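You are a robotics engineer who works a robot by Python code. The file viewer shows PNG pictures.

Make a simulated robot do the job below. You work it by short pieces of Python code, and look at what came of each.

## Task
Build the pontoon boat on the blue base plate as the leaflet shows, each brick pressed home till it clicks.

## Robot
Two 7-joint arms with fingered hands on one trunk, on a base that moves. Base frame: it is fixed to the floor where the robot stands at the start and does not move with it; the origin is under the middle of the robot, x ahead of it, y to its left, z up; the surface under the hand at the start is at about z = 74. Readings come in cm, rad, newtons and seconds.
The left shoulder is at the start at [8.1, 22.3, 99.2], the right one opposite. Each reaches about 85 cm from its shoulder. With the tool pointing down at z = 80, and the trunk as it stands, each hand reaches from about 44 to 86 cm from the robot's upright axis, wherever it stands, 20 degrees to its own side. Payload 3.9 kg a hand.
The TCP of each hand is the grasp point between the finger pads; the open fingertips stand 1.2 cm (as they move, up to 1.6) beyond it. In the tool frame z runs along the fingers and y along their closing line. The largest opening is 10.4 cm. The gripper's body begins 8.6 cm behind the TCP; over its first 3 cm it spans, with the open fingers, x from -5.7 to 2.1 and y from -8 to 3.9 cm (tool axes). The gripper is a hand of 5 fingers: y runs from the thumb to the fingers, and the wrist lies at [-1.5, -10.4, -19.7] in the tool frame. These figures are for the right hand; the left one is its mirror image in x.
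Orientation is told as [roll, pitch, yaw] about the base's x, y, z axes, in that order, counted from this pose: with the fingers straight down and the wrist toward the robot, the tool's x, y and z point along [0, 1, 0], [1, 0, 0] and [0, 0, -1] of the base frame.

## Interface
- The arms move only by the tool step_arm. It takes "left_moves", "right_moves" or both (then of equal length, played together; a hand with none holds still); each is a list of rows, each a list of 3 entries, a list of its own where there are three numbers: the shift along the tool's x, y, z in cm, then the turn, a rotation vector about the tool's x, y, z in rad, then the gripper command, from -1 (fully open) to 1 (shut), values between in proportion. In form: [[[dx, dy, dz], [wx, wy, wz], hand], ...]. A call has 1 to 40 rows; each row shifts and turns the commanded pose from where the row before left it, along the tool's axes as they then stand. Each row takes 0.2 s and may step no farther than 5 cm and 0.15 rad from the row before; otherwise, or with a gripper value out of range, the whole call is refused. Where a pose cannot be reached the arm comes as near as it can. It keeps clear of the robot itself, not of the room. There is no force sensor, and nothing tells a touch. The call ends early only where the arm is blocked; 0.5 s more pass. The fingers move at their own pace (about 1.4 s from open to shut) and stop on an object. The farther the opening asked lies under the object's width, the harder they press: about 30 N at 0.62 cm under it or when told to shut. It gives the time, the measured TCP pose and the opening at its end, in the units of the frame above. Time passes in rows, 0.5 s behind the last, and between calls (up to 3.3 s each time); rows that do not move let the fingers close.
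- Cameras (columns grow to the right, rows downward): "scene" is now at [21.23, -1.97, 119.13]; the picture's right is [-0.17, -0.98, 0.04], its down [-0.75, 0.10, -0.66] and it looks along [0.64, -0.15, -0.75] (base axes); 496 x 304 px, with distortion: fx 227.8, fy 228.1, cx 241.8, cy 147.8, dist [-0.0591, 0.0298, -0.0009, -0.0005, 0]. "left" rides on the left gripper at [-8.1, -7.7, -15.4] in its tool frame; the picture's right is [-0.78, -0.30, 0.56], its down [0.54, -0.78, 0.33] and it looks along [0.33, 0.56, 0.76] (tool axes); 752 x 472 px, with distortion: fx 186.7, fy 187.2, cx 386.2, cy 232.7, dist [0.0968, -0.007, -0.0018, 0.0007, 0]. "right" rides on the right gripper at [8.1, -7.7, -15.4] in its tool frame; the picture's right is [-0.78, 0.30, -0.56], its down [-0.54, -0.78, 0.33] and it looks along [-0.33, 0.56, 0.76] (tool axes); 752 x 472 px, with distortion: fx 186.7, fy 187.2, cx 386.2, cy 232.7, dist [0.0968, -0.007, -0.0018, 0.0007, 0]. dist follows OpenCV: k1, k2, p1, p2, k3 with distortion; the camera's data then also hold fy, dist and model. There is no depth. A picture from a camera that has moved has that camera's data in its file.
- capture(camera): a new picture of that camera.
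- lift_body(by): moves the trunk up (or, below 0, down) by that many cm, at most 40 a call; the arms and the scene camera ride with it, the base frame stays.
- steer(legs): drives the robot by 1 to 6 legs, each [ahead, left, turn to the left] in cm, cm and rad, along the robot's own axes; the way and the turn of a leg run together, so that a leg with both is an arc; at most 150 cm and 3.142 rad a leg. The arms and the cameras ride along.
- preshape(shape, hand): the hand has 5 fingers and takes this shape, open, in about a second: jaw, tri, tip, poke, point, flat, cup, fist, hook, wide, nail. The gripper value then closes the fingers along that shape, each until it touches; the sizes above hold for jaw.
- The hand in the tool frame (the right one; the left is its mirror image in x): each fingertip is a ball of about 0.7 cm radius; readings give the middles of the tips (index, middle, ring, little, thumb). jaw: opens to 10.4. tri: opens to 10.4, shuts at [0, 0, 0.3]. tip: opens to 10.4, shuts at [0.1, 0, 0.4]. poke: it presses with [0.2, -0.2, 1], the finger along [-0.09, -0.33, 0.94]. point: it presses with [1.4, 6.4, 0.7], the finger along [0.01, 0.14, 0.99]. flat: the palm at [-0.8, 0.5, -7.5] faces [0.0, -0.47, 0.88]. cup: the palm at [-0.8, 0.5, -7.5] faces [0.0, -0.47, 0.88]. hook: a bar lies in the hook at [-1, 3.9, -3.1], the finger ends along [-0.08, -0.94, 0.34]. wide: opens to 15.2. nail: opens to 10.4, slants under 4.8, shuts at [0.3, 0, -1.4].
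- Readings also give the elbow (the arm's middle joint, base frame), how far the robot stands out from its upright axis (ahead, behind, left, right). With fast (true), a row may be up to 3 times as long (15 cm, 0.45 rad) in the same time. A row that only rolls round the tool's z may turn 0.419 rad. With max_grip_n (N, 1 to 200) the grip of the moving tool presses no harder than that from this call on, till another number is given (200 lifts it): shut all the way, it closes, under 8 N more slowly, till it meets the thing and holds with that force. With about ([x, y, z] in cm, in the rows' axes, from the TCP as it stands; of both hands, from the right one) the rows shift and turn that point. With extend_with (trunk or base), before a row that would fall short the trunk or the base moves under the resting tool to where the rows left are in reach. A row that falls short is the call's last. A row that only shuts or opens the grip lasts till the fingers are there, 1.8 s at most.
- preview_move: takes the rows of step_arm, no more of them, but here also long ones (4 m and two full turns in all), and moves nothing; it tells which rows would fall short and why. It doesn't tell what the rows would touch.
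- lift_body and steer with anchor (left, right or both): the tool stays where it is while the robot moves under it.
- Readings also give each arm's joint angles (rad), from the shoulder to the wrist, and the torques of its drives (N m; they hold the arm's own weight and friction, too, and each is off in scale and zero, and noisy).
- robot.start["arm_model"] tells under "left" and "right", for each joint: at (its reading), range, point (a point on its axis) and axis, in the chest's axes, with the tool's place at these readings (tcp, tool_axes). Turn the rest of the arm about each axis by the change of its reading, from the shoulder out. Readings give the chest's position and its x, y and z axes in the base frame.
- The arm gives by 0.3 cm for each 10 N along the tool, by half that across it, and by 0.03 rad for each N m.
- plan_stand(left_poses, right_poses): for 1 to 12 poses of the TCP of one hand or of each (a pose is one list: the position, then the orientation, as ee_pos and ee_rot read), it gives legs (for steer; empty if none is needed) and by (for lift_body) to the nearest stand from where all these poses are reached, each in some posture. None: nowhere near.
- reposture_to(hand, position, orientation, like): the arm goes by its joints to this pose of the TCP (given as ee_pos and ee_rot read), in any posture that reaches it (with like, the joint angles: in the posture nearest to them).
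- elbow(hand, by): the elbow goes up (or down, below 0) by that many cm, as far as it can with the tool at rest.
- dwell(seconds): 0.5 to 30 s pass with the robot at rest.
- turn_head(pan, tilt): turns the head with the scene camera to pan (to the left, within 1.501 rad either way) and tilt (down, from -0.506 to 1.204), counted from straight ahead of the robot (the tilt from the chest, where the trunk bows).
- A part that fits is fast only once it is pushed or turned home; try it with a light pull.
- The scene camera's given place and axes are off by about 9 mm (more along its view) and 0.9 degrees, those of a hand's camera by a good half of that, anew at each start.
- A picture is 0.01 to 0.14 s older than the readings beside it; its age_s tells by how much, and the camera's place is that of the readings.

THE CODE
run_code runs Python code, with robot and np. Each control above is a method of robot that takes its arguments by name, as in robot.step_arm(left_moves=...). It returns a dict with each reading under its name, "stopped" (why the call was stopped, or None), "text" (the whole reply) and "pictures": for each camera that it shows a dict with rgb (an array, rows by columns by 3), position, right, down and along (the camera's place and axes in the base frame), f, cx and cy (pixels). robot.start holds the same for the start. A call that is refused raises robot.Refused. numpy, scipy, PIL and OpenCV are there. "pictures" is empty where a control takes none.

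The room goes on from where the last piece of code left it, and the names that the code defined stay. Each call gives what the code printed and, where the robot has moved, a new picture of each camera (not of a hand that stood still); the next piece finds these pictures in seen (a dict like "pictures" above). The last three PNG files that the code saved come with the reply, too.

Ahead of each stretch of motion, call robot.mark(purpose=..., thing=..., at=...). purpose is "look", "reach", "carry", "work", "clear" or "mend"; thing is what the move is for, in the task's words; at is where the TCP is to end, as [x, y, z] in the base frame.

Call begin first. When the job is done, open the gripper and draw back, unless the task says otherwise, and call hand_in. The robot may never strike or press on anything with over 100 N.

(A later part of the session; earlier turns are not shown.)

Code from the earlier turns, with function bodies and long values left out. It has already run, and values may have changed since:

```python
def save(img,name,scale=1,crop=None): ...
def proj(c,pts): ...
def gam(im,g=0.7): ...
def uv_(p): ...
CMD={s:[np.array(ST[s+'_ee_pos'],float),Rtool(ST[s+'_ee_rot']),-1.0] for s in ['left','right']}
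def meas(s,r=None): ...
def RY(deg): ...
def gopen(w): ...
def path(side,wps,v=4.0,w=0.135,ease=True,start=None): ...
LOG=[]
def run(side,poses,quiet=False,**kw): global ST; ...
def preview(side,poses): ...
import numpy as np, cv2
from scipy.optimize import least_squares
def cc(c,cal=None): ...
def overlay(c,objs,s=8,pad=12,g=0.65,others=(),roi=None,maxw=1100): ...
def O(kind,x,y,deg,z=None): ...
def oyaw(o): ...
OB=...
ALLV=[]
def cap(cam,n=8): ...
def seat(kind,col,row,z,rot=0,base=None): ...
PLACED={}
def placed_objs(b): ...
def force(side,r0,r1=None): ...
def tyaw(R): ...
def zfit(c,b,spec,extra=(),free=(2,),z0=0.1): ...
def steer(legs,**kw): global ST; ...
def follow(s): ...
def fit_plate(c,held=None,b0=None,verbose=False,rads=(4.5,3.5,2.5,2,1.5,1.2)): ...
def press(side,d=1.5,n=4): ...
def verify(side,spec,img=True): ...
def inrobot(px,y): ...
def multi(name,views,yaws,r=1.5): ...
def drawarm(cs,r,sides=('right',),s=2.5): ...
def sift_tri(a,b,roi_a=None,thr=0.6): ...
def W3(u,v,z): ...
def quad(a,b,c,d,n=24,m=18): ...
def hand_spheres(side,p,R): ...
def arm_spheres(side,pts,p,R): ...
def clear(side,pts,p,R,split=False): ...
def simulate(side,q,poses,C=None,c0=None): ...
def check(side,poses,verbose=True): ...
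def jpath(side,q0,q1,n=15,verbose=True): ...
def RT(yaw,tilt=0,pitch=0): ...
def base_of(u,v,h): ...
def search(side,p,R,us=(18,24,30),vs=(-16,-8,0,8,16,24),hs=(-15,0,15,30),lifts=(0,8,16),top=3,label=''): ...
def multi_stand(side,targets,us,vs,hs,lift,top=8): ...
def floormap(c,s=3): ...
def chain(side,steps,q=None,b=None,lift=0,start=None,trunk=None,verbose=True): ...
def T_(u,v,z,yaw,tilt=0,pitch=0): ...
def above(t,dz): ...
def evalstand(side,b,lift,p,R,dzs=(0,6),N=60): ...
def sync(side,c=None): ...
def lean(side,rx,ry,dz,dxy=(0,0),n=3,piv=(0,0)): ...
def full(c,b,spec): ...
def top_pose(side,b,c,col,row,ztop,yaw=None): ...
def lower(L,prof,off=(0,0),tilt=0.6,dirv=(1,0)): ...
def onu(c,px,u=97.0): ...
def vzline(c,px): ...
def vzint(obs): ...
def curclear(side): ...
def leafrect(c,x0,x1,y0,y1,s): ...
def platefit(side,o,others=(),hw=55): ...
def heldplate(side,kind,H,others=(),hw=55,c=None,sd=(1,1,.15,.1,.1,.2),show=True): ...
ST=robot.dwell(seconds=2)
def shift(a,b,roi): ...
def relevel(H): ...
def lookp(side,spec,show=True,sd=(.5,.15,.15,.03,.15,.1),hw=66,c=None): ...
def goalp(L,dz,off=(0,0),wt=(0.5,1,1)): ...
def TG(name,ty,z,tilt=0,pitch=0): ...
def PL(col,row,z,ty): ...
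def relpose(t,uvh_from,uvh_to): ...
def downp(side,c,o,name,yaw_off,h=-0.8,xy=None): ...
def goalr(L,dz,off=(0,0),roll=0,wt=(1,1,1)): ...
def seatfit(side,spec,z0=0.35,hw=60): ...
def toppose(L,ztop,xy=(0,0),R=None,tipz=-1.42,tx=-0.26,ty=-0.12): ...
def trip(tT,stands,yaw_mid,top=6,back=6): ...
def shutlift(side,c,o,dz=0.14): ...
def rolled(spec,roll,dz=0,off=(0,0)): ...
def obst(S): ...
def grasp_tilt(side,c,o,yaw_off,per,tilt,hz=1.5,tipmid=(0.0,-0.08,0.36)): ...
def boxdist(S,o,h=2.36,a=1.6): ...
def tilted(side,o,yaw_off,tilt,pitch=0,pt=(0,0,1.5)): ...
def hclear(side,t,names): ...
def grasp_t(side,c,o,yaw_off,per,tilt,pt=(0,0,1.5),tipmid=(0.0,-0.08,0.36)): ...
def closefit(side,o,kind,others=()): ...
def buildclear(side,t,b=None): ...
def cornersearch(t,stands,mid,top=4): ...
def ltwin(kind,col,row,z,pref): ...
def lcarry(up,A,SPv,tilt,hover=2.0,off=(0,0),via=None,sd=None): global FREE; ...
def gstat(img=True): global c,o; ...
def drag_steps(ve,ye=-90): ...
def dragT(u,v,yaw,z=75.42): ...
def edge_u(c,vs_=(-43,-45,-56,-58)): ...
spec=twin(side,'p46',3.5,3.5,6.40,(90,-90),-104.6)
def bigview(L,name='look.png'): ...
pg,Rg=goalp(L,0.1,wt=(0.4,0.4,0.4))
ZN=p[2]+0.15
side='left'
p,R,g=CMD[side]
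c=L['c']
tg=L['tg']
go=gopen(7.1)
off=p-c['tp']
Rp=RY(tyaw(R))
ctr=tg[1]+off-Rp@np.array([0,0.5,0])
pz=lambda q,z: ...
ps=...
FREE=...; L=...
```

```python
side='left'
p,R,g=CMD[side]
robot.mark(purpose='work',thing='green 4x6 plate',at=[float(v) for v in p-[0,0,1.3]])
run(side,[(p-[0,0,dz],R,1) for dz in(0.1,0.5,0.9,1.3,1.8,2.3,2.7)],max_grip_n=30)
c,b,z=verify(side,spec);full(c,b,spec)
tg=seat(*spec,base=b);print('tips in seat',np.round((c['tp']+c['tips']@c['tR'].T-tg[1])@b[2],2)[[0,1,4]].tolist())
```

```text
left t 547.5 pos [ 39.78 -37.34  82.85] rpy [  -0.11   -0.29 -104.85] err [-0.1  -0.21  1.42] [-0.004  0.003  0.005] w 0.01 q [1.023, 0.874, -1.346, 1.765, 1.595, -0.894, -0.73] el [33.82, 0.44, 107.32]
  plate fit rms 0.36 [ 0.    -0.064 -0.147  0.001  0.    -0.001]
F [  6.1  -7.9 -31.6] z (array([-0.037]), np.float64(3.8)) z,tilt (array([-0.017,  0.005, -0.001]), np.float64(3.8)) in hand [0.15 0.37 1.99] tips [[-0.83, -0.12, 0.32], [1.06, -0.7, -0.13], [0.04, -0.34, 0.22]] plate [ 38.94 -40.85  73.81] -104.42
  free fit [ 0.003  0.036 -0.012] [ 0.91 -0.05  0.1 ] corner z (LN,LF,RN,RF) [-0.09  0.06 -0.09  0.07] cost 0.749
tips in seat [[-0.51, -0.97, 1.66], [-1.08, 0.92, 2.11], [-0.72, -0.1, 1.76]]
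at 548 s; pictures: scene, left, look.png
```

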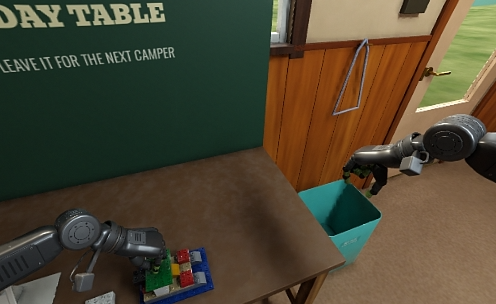

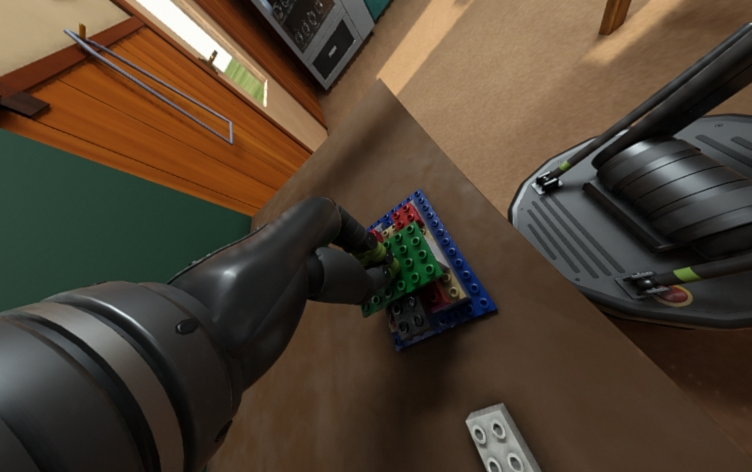

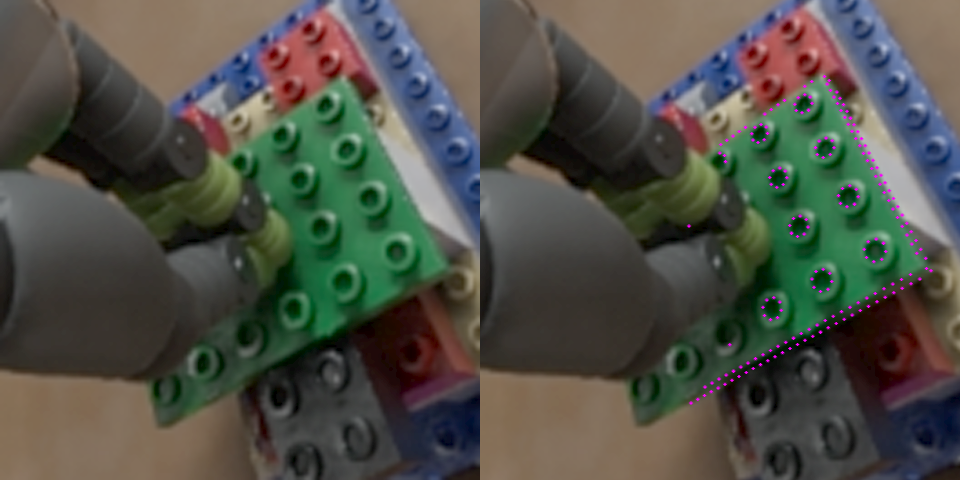

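```python
side='left'
p,R,g=CMD[side];d=b[2]@np.array([0.45,3.55,0]);pz=lambda q,z:np.r_[q[:2],z]
robot.mark(purpose='work',thing='green 4x6 plate',at=[float(v) for v in pz(p+d,82.9)])
ps=[(pz(p,82.2),R,1),(pz(p,83.0),R,1),(pz(p,83.7),R,1),(pz(p+d*.3,84.0),R,1),(pz(p+d*.75,84.0),R,1),(pz(p+d,83.7),R,1)]
if preview(side,ps):
    run(side,ps,max_grip_n=30);FREE=LOG[-1][3]
    c,b,z=verify(side,spec);full(c,b,spec)
    tg=seat(*spec,base=b);print('tips in seat',np.round((c['tp']+c['tips']@c['tR'].T-tg[1])@b[2],2)[[0,1,4]].tolist())
```

```text
6 rows: every row is in reach
left t 549.3 pos [ 43.19 -38.59  83.69] rpy [  -0.11    0.17 -104.97] err [-0.02 -0.14 -0.01] [0.003 0.001 0.003] w 0.01 q [1.084, 0.819, -1.344, 1.646, 1.662, -0.944, -0.796] el [35.34, -1.32, 107.59]
F [0. 0. 0.] z (array([-0.046]), np.float64(4.1)) z,tilt (array([-0.05 , -0.002, -0.002]), np.float64(4.1)) in hand [-3.53  0.13  2.81] tips [[-0.86, 0.16, 0.29], [0.98, -0.72, -0.33], [-0.01, 0.61, -0.11]] plate [ 38.9  -40.85  73.8 ] -104.36
  free fit [ 0.009  0.03  -0.063] [ 0.29 -0.24  0.05] corner z (LN,LF,RN,RF) [-0.1  -0.05 -0.07 -0.03] cost 0.804
tips in seat [[0.06, 2.66, 2.52], [-0.8, 4.51, 3.14], [0.52, 3.51, 2.92]]
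at 550 s; pictures: scene, left, look.png
```

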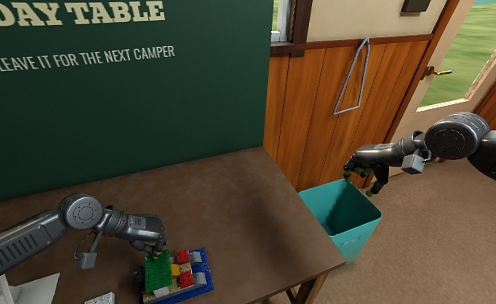

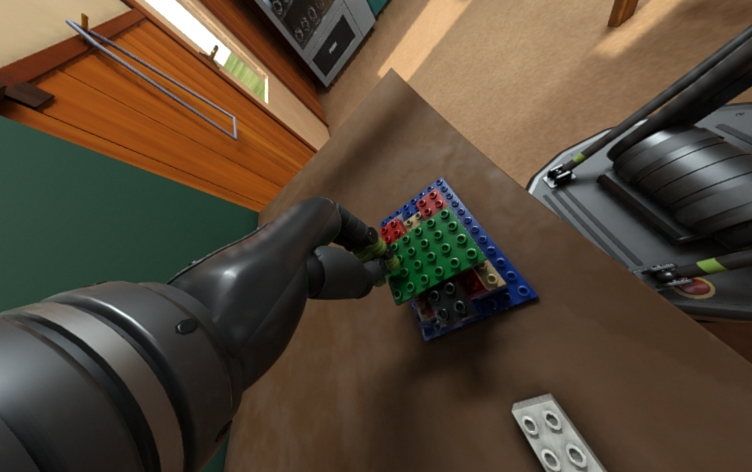

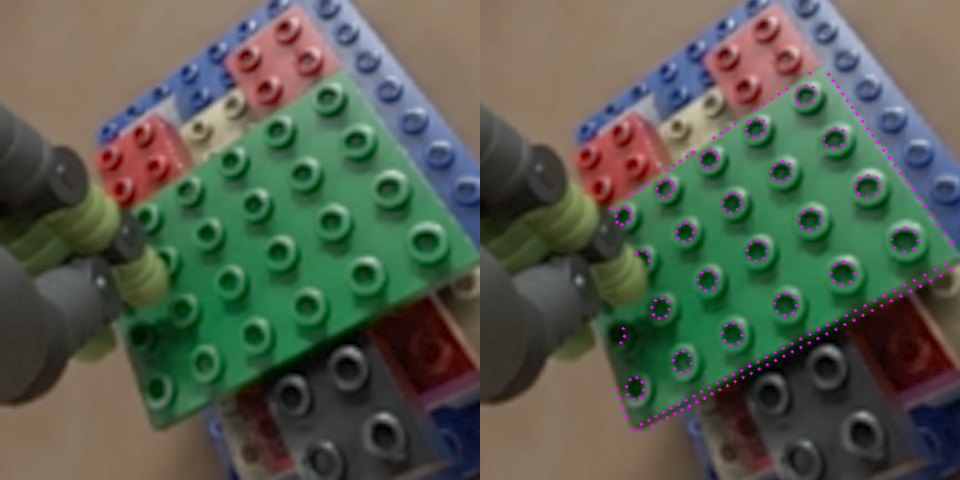

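```python
side='left'
p,R,g=CMD[side];d=b[2]@np.array([-0.15,0.4,0]);lat=np.array([-0.06,0.26,0])
robot.mark(purpose='work',thing='green 4x6 plate',at=[float(v) for v in p+d-[0,0,0.9]])
ps=[(p+d-[0,0,0.4],R,1),(p+d-[0,0,0.85],R,1)]+[(p+d+lat*s-[0,0,0.85+1.3*s],R,1) for s in(0.35,0.7,1.0)]
run(side,ps,max_grip_n=30)
c,b,z=verify(side,spec);full(c,b,spec)
tg=seat(*spec,base=b);print('tips in seat',np.round((c['tp']+c['tips']@c['tR'].T-tg[1])@b[2],2)[[0,1,4]].tolist())
```

```text
left t 550.9 pos [ 43.82 -38.35  82.72] rpy [   0.63   -0.57 -104.85] err [ 0.25 -0.2   1.17] [-0.013 -0.008  0.005] w 0.01 q [1.059, 0.81, -1.333, 1.609, 1.67, -0.925, -0.84] el [34.9, -1.37, 107.01]
F [ -2.2  -0.4 -21.1] z (array([-0.05]), np.float64(4.5)) z,tilt (array([-0.051,  0.001, -0.005]), np.float64(4.5)) in hand [-4.06  0.3   1.84] tips [[-0.82, -0.11, 0.29], [1.04, -0.79, -0.22], [-0.04, 0.95, -0.22]] plate [ 38.96 -40.83  73.96] -104.24
  free fit [-0.006  0.02  -0.039] [-0.04 -0.26 -0.07] corner z (LN,LF,RN,RF) [-0.05 -0.06 -0.02 -0.03] cost 0.880
tips in seat [[-0.4, 3.23, 1.58], [-1.07, 5.09, 2.09], [0.66, 4.0, 2.1]]
at 551 s; pictures: scene, left, look.png
```

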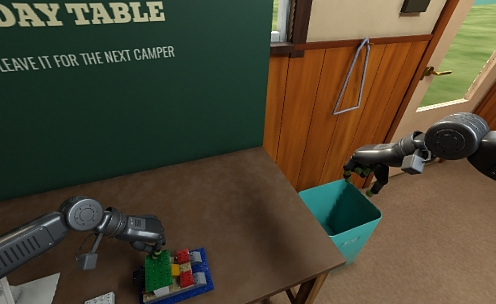

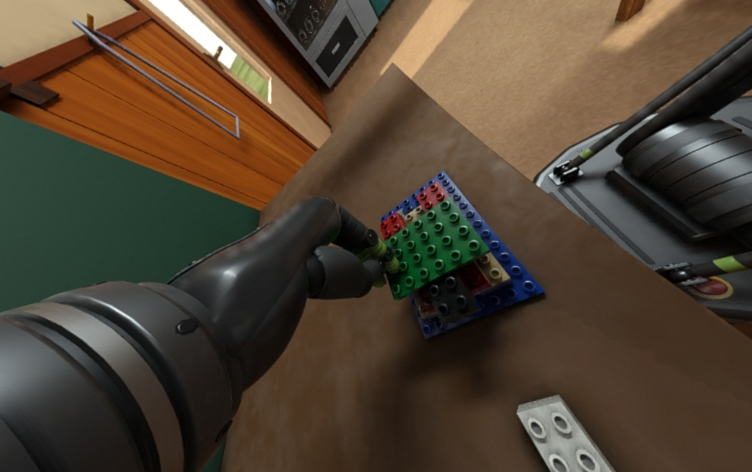

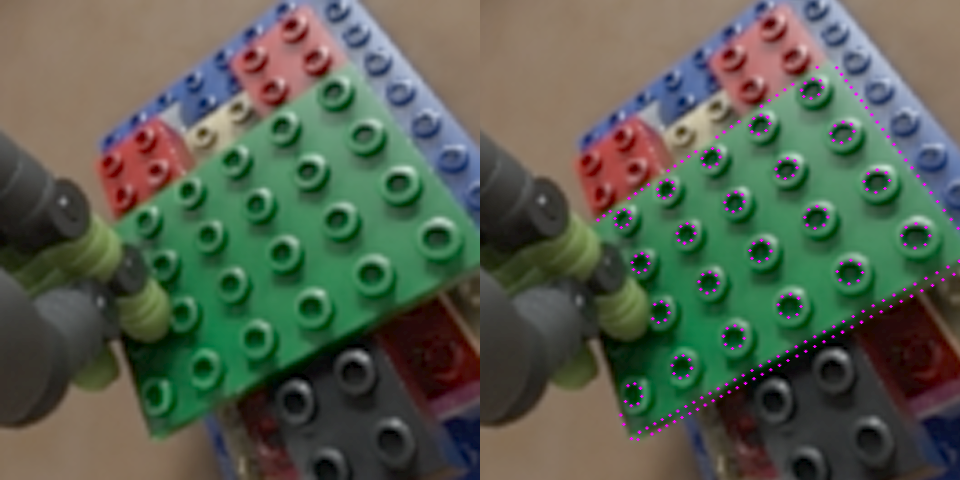

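```python
side='left'
PLACED['gr']=spec
p,R,g=CMD[side];pz=lambda q,z:np.r_[q[:2],z]
pm=meas(side)[0];p1=p-lat
pre=[(pz(p-lat*.5,82.2),R,1),(pz(p1,83.0),R,1),(pz(p1,84.0),R,1)]
for e in [(33,-18,93,-35),(34,-14,92,-30),(36,-20,95,-25),(32,-12,90,-40)]:
    E=T_(*e);ps=pre+path(side,[(pz(p1,88.5)+W3(-1.5,0.5,0),R,0.2),(E[0],E[1],-1)],start=pre[-1],v=3.6)
    print(e);preview(side,ps);check(side,ps)
    q=E[1].T@(OB['base'][1]+[0,0,3]-E[0])-[-8.1,-7.7,-15.4];a=np.array([[-0.78,-0.30,0.56],[0.54,-0.78,0.33],[0.33,0.56,0.76]])@q;print('  boat px',np.round(186.7*a[:2]/a[2]+[386,233]),'dist',round(np.linalg.norm(a)))
```

```text
(33, -18, 93, -35)
14 rows: left hand would fall short: row 12, 13, 14 (row 12: joint 4 at its end (1 is at the shoulder); short by 2.4 cm and 0.105 rad; the last pose is in reach with the trunk moved by -30.0 cm; with extend_with the robot looks for a place from which the rows are in reach)
left fingertips at the last pose, as now bent (base frame): [[27.6, -25.3, 92.7], [28.5, -23.6, 93.2], [29.8, -22.8, 99.5], [30.7, -22.0, 100.0], [28.9, -25.5, 93.3]]
clear arm 7.9 hand 13.0 | end arm 23.5 hand 20.0 | ikerr 0.239 margin 0.00 q end [ 0.46  1.39 -0.69  2.51  1.06 -1.03  0.64] elbow z 113
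  boat px [411. 198.] dist 42
(34, -14, 92, -30)
14 rows: left hand would fall short: row 12, 13, 14 (row 12: joint 4 at its end (1 is at the shoulder); short by 2.2 cm and 0.087 rad; the last pose is in reach with the trunk moved by -30.0 cm; with extend_with the robot looks for a place from which the rows are in reach)
left fingertips at the last pose, as now bent (base frame): [[29.5, -21.7, 91.7], [30.2, -19.9, 92.2], [31.5, -19.0, 98.5], [32.3, -18.1, 99.0], [30.8, -21.8, 92.3]]
clear arm 7.9 hand 13.0 | end arm 23.1 hand 16.0 | ikerr 0.192 margin 0.00 q end [ 0.33  1.65 -0.72  2.51  0.95 -0.73  0.76] elbow z 121
  boat px [430. 176.] dist 41
(36, -20, 95, -25)
15 rows: left hand would fall short: row 13, 14, 15 (row 13: joint 4 at its end (1 is at the shoulder); short by 2.0 cm and 0.122 rad; the last pose is in reach with the trunk moved by -25.0 cm; with extend_with the robot looks for a place from which the rows are in reach)
left fingertips at the last pose, as now bent (base frame): [[30.2, -28.0, 94.7], [30.7, -26.2, 95.2], [31.9, -25.2, 101.5], [32.6, -24.2, 102.0], [31.5, -28.0, 95.3]]
clear arm 7.9 hand 13.0 | end arm 22.8 hand 20.1 | ikerr 0.197 margin 0.00 q end [ 0.71  1.1  -0.76  2.51  0.95 -1.48  0.91] elbow z 108
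  boat px [434. 209.] dist 40
(32, -12, 90, -40)
14 rows: left hand would fall short: row 12, 13, 14 (row 12: joint 4 at its end (1 is at the shoulder); short by 2.3 cm and 0.07 rad; the last pose is in reach with the trunk moved by -30.0 cm; with extend_with the robot looks for a place from which the rows are in reach)
left fingertips at the last pose, as now bent (base frame): [[27.9, -19.2, 89.7], [28.9, -17.5, 90.2], [30.3, -16.9, 96.5], [31.3, -16.1, 97.0], [29.2, -19.5, 90.3]]
clear arm 7.9 hand 13.0 | end arm 23.8 hand 15.6 | ikerr 0.139 margin 0.00 q end [ 0.19  1.84 -0.84  2.51  0.73 -0.37  0.74] elbow z 126
  boat px [405. 170.] dist 43
at 551 s; pictures: scene
```

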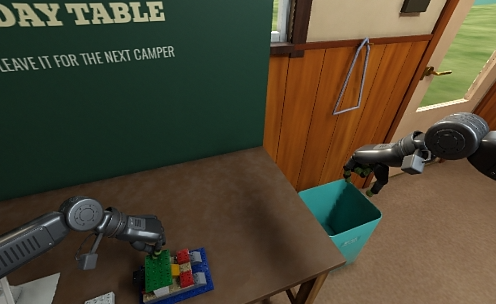

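```python
side='left'
E=T_(46,-25,95,-35);ps=pre+path(side,[(pz(p1,88.5)+W3(-1,0.5,0),R,0.2),(E[0],E[1],-1)],start=pre[-1],v=3.6)
robot.mark(purpose='clear',thing='green 4x6 plate',at=[float(v) for v in E[0]])
if preview(side,ps):
    o_=check(side,ps)
    if o_[:,:2].min()>5:
        run(side,ps,max_grip_n=30)
        c=cap(side,12);b,S=fit_plate(c,verbose=True);print(np.round(b[1],2),round(oyaw(b),2));OB['base']=O('base',b[1][0],b[1][1],oyaw(b))
        for n,sp in PLACED.items():
            try: print(n,zfit(c,b,sp,z0=0.05),end=' | ')
            except Exception as ex: print(n,'hidden',end=' | ')
        save(overlay(cc(c),[b]+placed_objs(b),s=5),'b.png')
```

```text
14 rows: every row is in reach
clear arm 7.9 hand 13.0 | end arm 19.4 hand 20.7 | ikerr 0.000 margin 0.21 q end [ 1.21  1.04 -1.3   2.31  0.9  -1.21  0.87] elbow z 113
left t 554.2 pos [ 39.41 -34.62  95.09] rpy [ -0.06  -0.11 -47.9 ] err [ 0.02 -0.09  0.09] [-0.002 -0.001 -0.003] w 7.14 q [1.171, 1.042, -1.262, 2.309, 0.895, -1.21, 0.853] el [33.06, 4.42, 111.77]
  plate fit rms 0.37 [-0.015 -0.057  0.021  0.001  0.     0.009]
[ 38.95 -40.88  73.98] -103.74
gA (array([0.049]), np.float64(1.8)) | gC (array([0.137]), np.float64(3.0)) | s1 (array([0.064]), np.float64(2.4)) | gB None | gD None | s2 (array([0.007]), np.float64(2.8)) | t4 (array([0.026]), np.float64(2.2)) | t2 (array([0.116]), np.float64(1.3)) | t3 (array([0.156]), np.float64(2.6)) | t1 (array([0.038]), np.float64(3.6)) | r24 (array([-0.138]), np.float64(2.0)) | r1 (array([0.005]), np.float64(2.5)) | r2 (array([0.04]), np.float64(4.5)) | ye (array([0.036]), np.float64(5.4)) | w1 None | w2 (array([-0.17]), np.float64(5.4)) | w4 None | w3 (array([-0.234]), np.float64(2.1)) | bk (array([0.04]), np.float64(1.6)) | gr (array([0.032]), np.float64(3.7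)) |
at 555 s; pictures: scene, left, b.png
```

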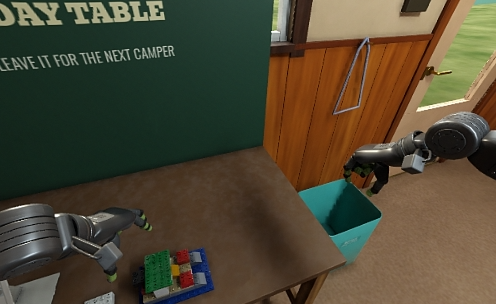

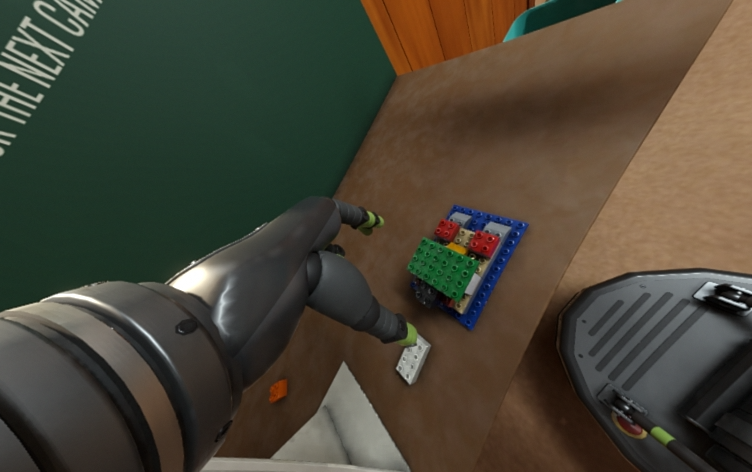

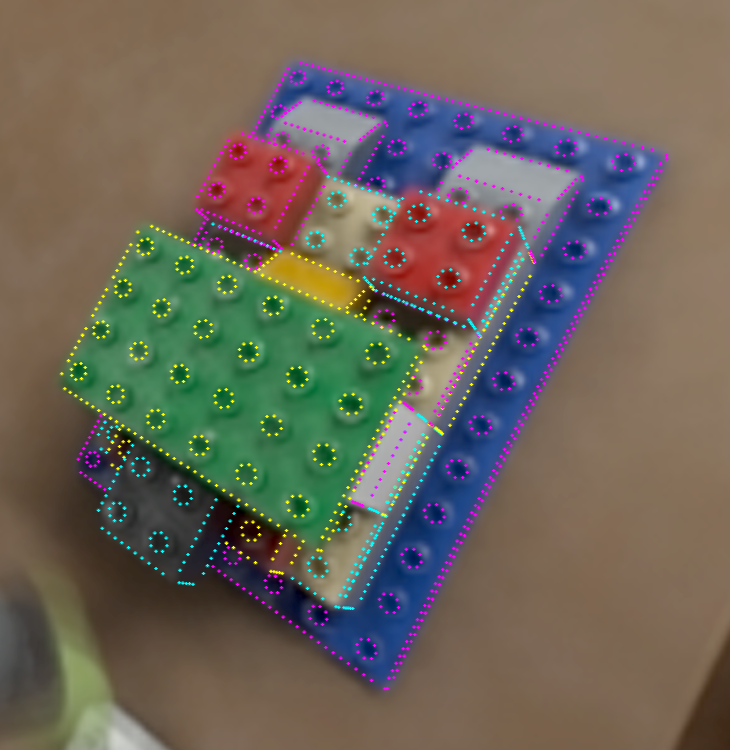

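```python
cv_=[v for v in ALLV if v['cam']=='left' and abs(v['t']-531.9)<0.05][0];k=cc(cv_)
def floorpt(k,px):
    s=least_squares(lambda q:proj(k,np.array([q[0],q[1],0.]))-px,k['position'][:2]);return s.x
q=floorpt(k,np.array([617,62.]));print('leg on floor uv',np.round(uv_(q),1),'robot uv',np.round(uv_(ST['robot x, y, heading']),1),ST['stands out'],'right elbow',np.round(uv_(ST['right_elbow']),1),ST['right_elbow'][2])
cs=cap('scene',12);save(gam(cv2.resize(cs['rgb'][235:304,120:230],None,fx=9,fy=9,interpolation=cv2.INTER_CUBIC),.7),'a.png')
cr=cap('right',12);save(gam(cv2.resize(cr['rgb'][0:150,20:250],None,fx=5,fy=5,interpolation=cv2.INTER_CUBIC),.7),'c.png')
kr=cc(cr);b2,S=fit_plate(cr,verbose=True);save(overlay(kr,[b2]+placed_objs(b2),roi=(20,0,250,150),s=5,maxw=1200),'b.png')
```

```text
leg on floor uv [ -55.7 -109.4] robot uv [  4.4 -33.9] [48.0, 36.5, 56.4, 61.4] right elbow [  0.2 -88.7] 117.78
  plate fit rms 0.39 [-0.111  0.166  0.144  0.002  0.002 -0.007]
at 558 s; pictures: a.png, c.png, b.png
```

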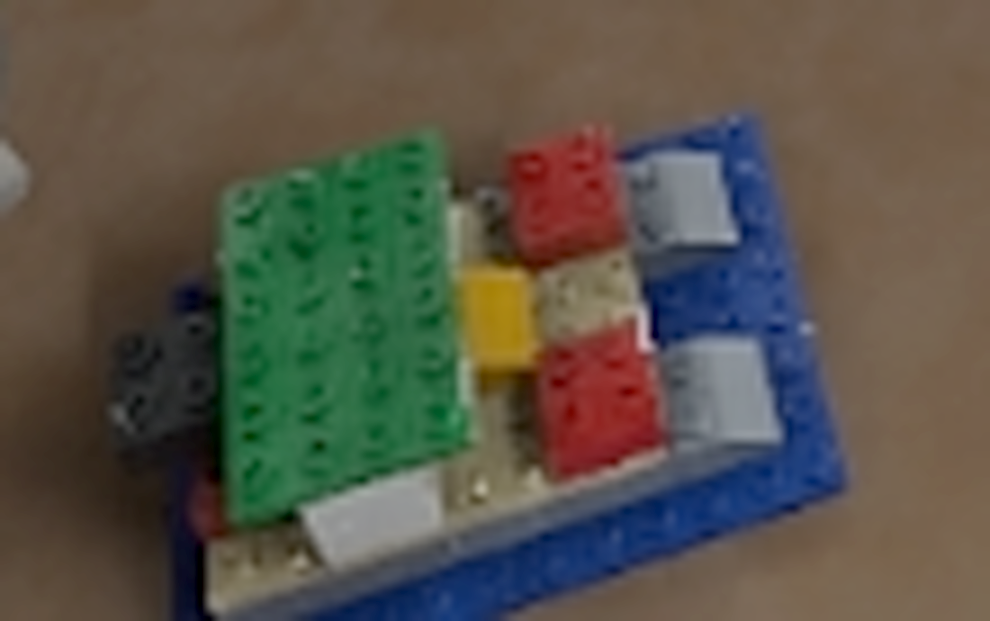

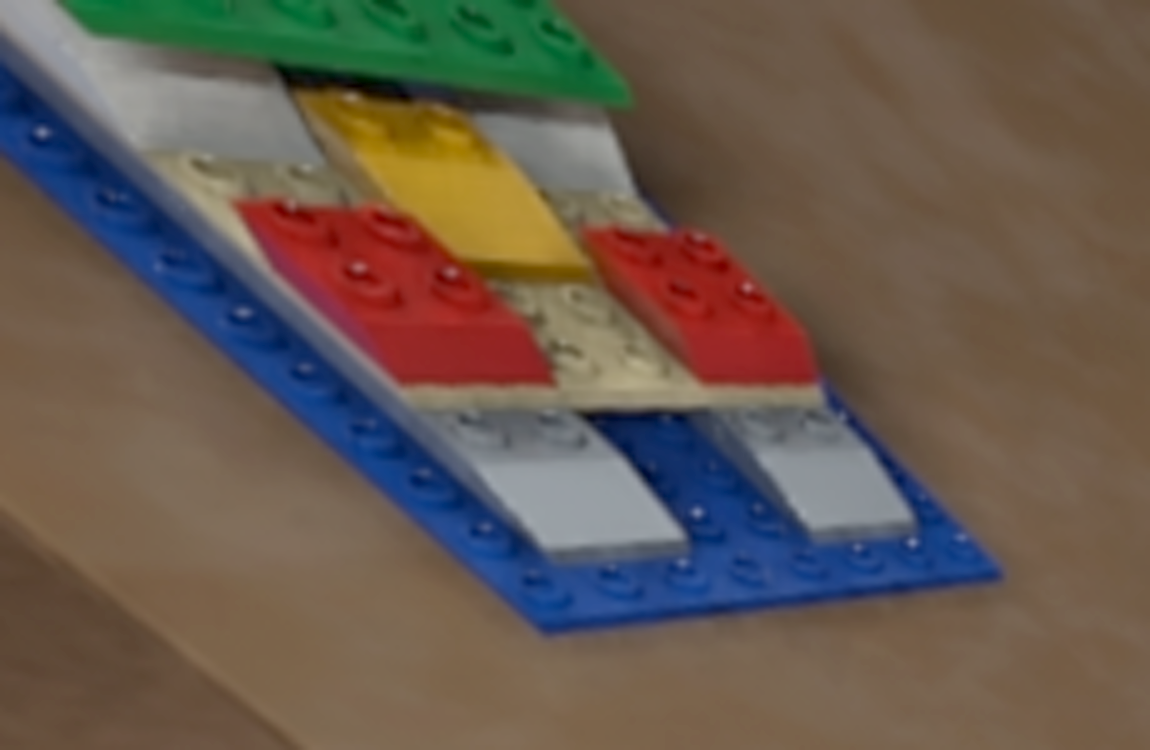

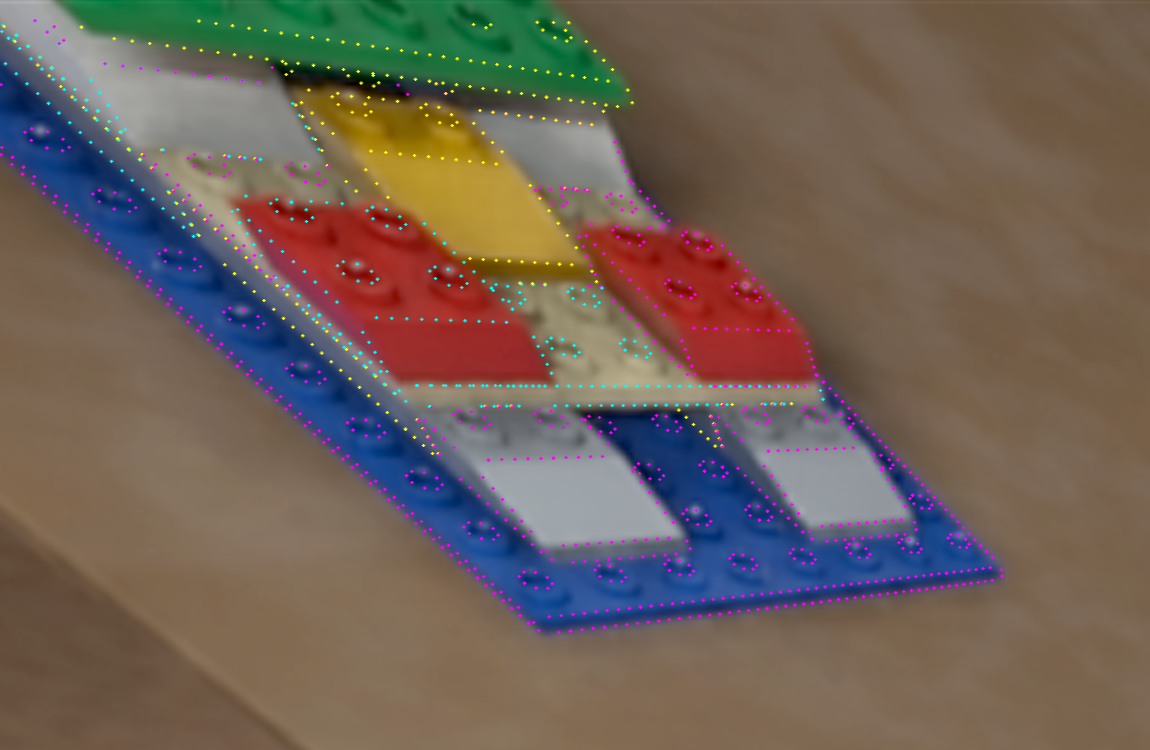

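```python
h=ST['robot x, y, heading'][2];q=meas('left')[0]-15*np.array([np.cos(h),np.sin(h),0])
robot.mark(purpose='clear',thing='pontoon boat',at=[float(v) for v in q])
steer([[-15.0,0.0,0.0]])
c=cap('left',12);b,S=fit_plate(c,verbose=True);print(np.round(b[1],2),round(oyaw(b),2))
for n in ('gr','bk','r1','r2','ye','s1','s2','w3','w2','r24','t4','t1','gA','gC'):
    try: print(n,zfit(c,b,PLACED[n],z0=0.05),end=' | ')
    except Exception as ex: print(n,'hidden',end=' | ')
k=cc(c);u=proj(k,b[1]+[0,0,3]).astype(int);roi=(u[0]-60,u[1]-60,u[0]+60,u[1]+60)
save(np.hstack([gam(cv2.resize(c['rgb'][roi[1]:roi[3],roi[0]:roi[2]],None,fx=6,fy=6,interpolation=cv2.INTER_CUBIC),.6),overlay(k,[b]+placed_objs(b),roi=roi,s=6)]),'b.png')
cs=cap('scene',12);save(gam(cs['rgb'],.8),'scene.png',2)
```

```text
steer stopped: None base [-16.75 -27.94] -23.1 uv [-10.2 -30.9]
left t 560.0 pos [ 25.47 -28.84  95.1 ] rpy [  0.    -0.23 -47.56] err [-0.39 -0.48  0.1 ] [-0.003 -0.003  0.002] w 9.8 q [1.171, 1.04, -1.262, 2.309, 0.89, -1.216, 0.86] el [19.31, 10.04, 111.91]
right t 560.0 pos [  7.25 -80.21 100.95] rpy [0.   0.   3.78] err [-0.65 -0.14  1.95] [-0.     0.    -0.002] w 4.18 q [0.976, 1.492, -0.867, 1.927, 1.588, -1.019, -0.058] el [-32.78, -81.17, 117.56]
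  plate fit rms 0.32 [-0.093  0.165 -0.133  0.     0.001 -0.007]
[ 38.85 -40.72  73.83] -104.14
gr (array([0.063]), np.float64(3.9)) | bk (array([-0.033]), np.float64(1.3)) | r1 (array([0.049]), np.float64(2.5)) | r2 (array([0.008]), np.float64(3.6)) | ye (array([0.139]), np.float64(5.8)) | s1 (array([0.034]), np.float64(2.4)) | s2 (array([-0.006]), np.float64(2.5)) | w3 (array([-0.021]), np.float64(1.4)) | w2 (array([0.038]), np.float64(2.1)) | r24 (array([0.059]), np.float64(3.0)) | t4 (array([0.026]), np.float64(3.4)) | t1 (array([-0.002]), np.float64(1.0)) | gA (array([-0.085]), np.float64(1.5)) | gC (array([-0.049]), np.float64(1.8)) |
at 563 s; pictures: scene, right, left, b.png, scene.png
```

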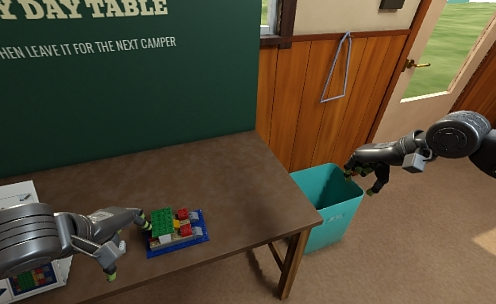

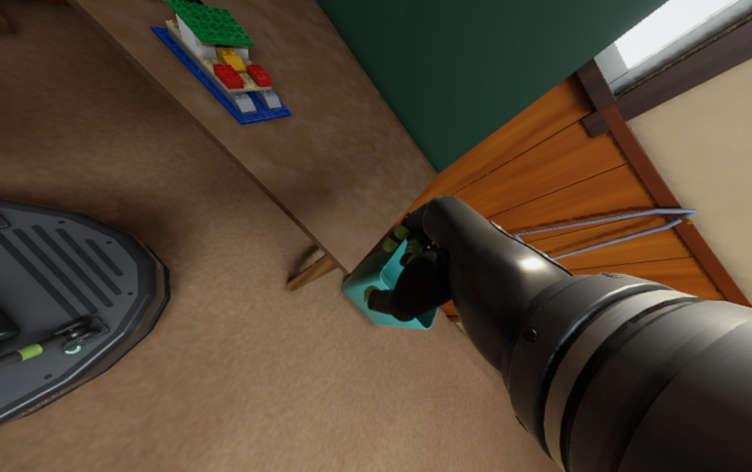

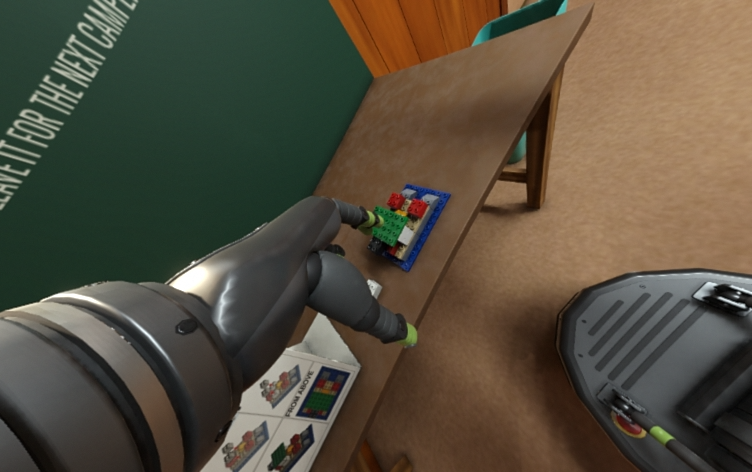

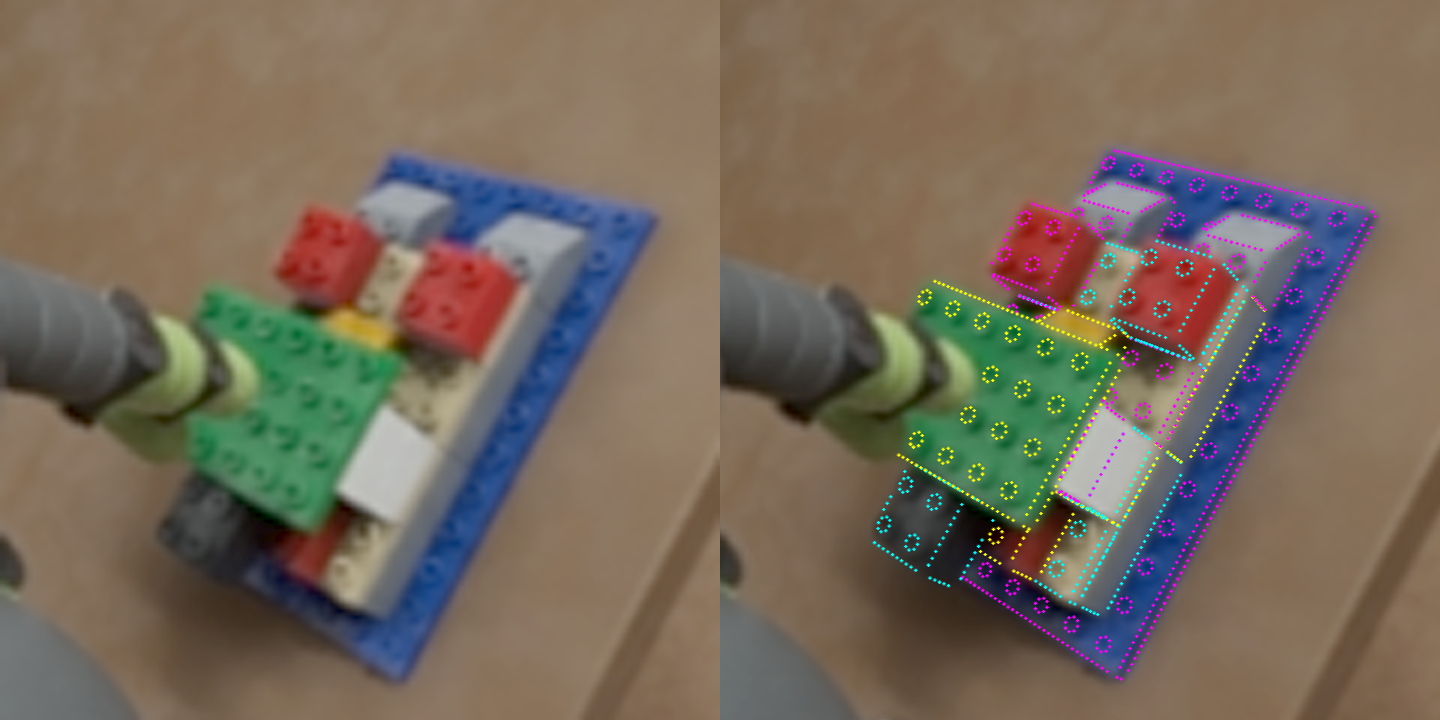

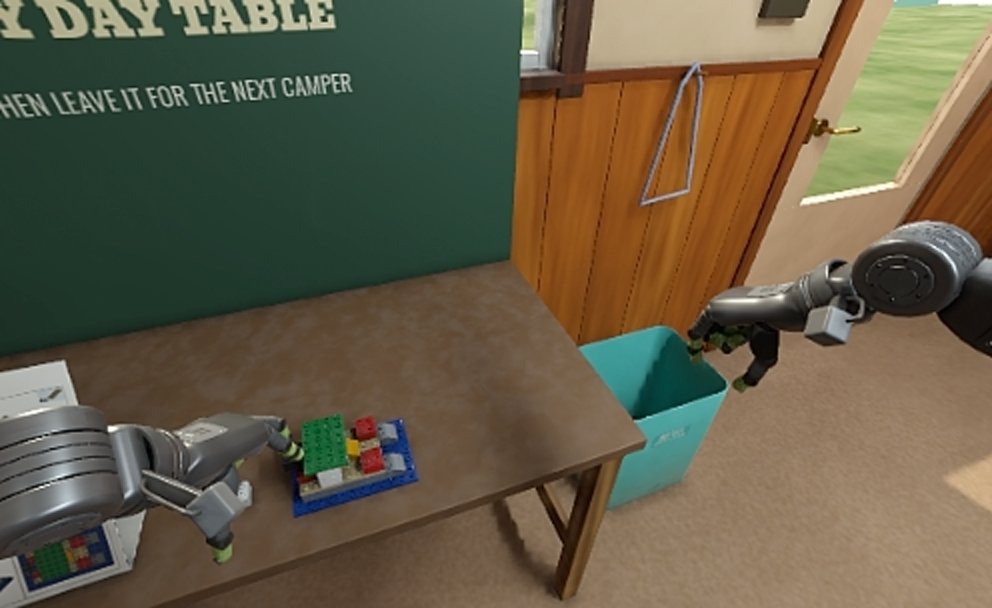

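```python
cr=cap('right',16);b2,S=fit_plate(cr,verbose=True)
for n in ('gr','r1','r2','ye','s1','s2','t1'):
    print(n,zfit(cr,b2,PLACED[n],z0=0.05),end=' | ')
roi=(140,0,305,130);kr=cc(cr)
save(np.hstack([gam(cv2.resize(cr['rgb'][roi[1]:roi[3],roi[0]:roi[2]],None,fx=5,fy=5,interpolation=cv2.INTER_CUBIC),.6),overlay(kr,[b2]+placed_objs(b2),roi=roi,s=5)]),'b.png')
```

```text
plate fit rms 0.31 [-0.089  0.047 -0.075 -0.     0.003 -0.009]
gr (array([-0.02]), np.float64(2.4)) | r1 (array([0.105]), np.float64(2.7)) | r2 (array([0.006]), np.float64(2.9)) | ye (array([0.004]), np.float64(2.8)) | s1 (array([0.023]), np.float64(2.3)) | s2 (array([-0.01]), np.float64(2.0)) | t1 (array([0.016]), np.float64(2.2)) |
at 566 s; pictures: b.png
```

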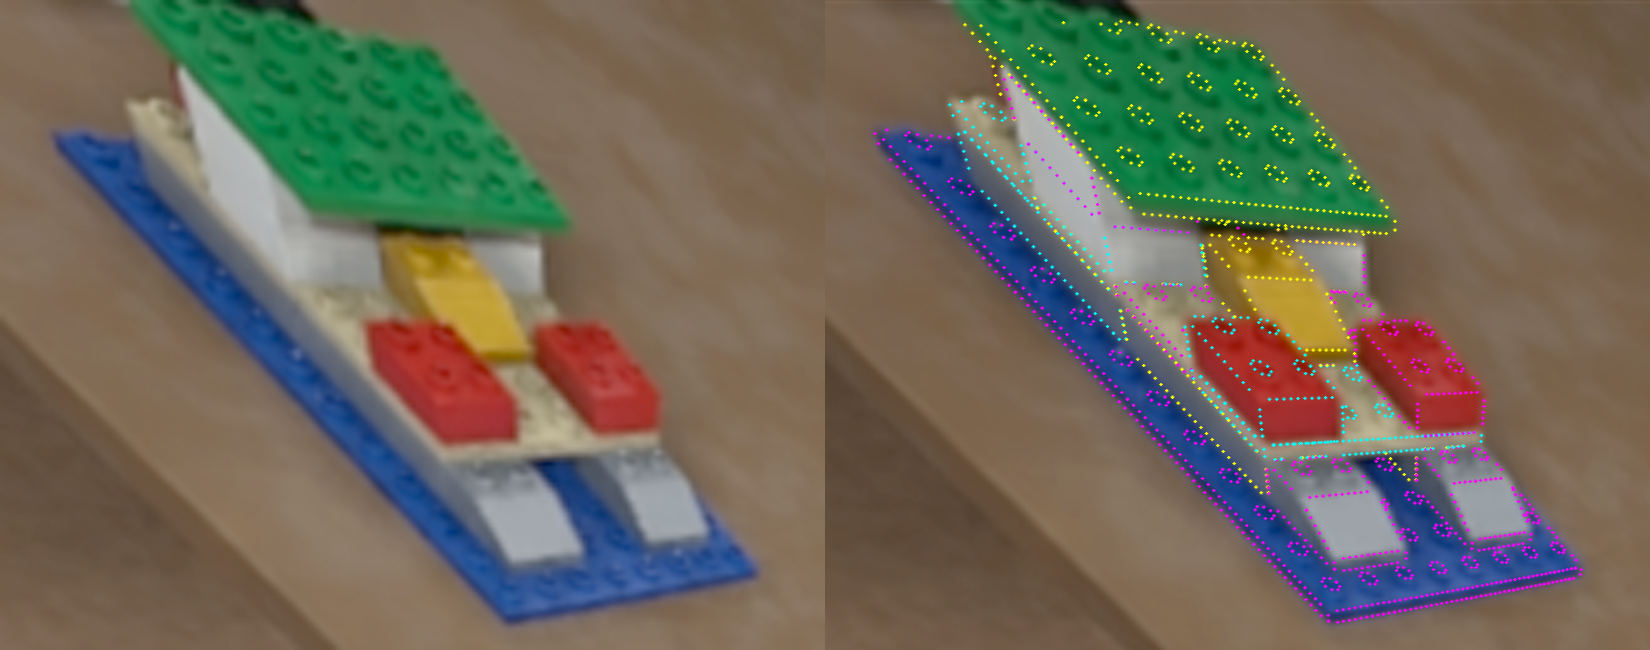

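Request:
hand_in()

```text
Handed in.
```

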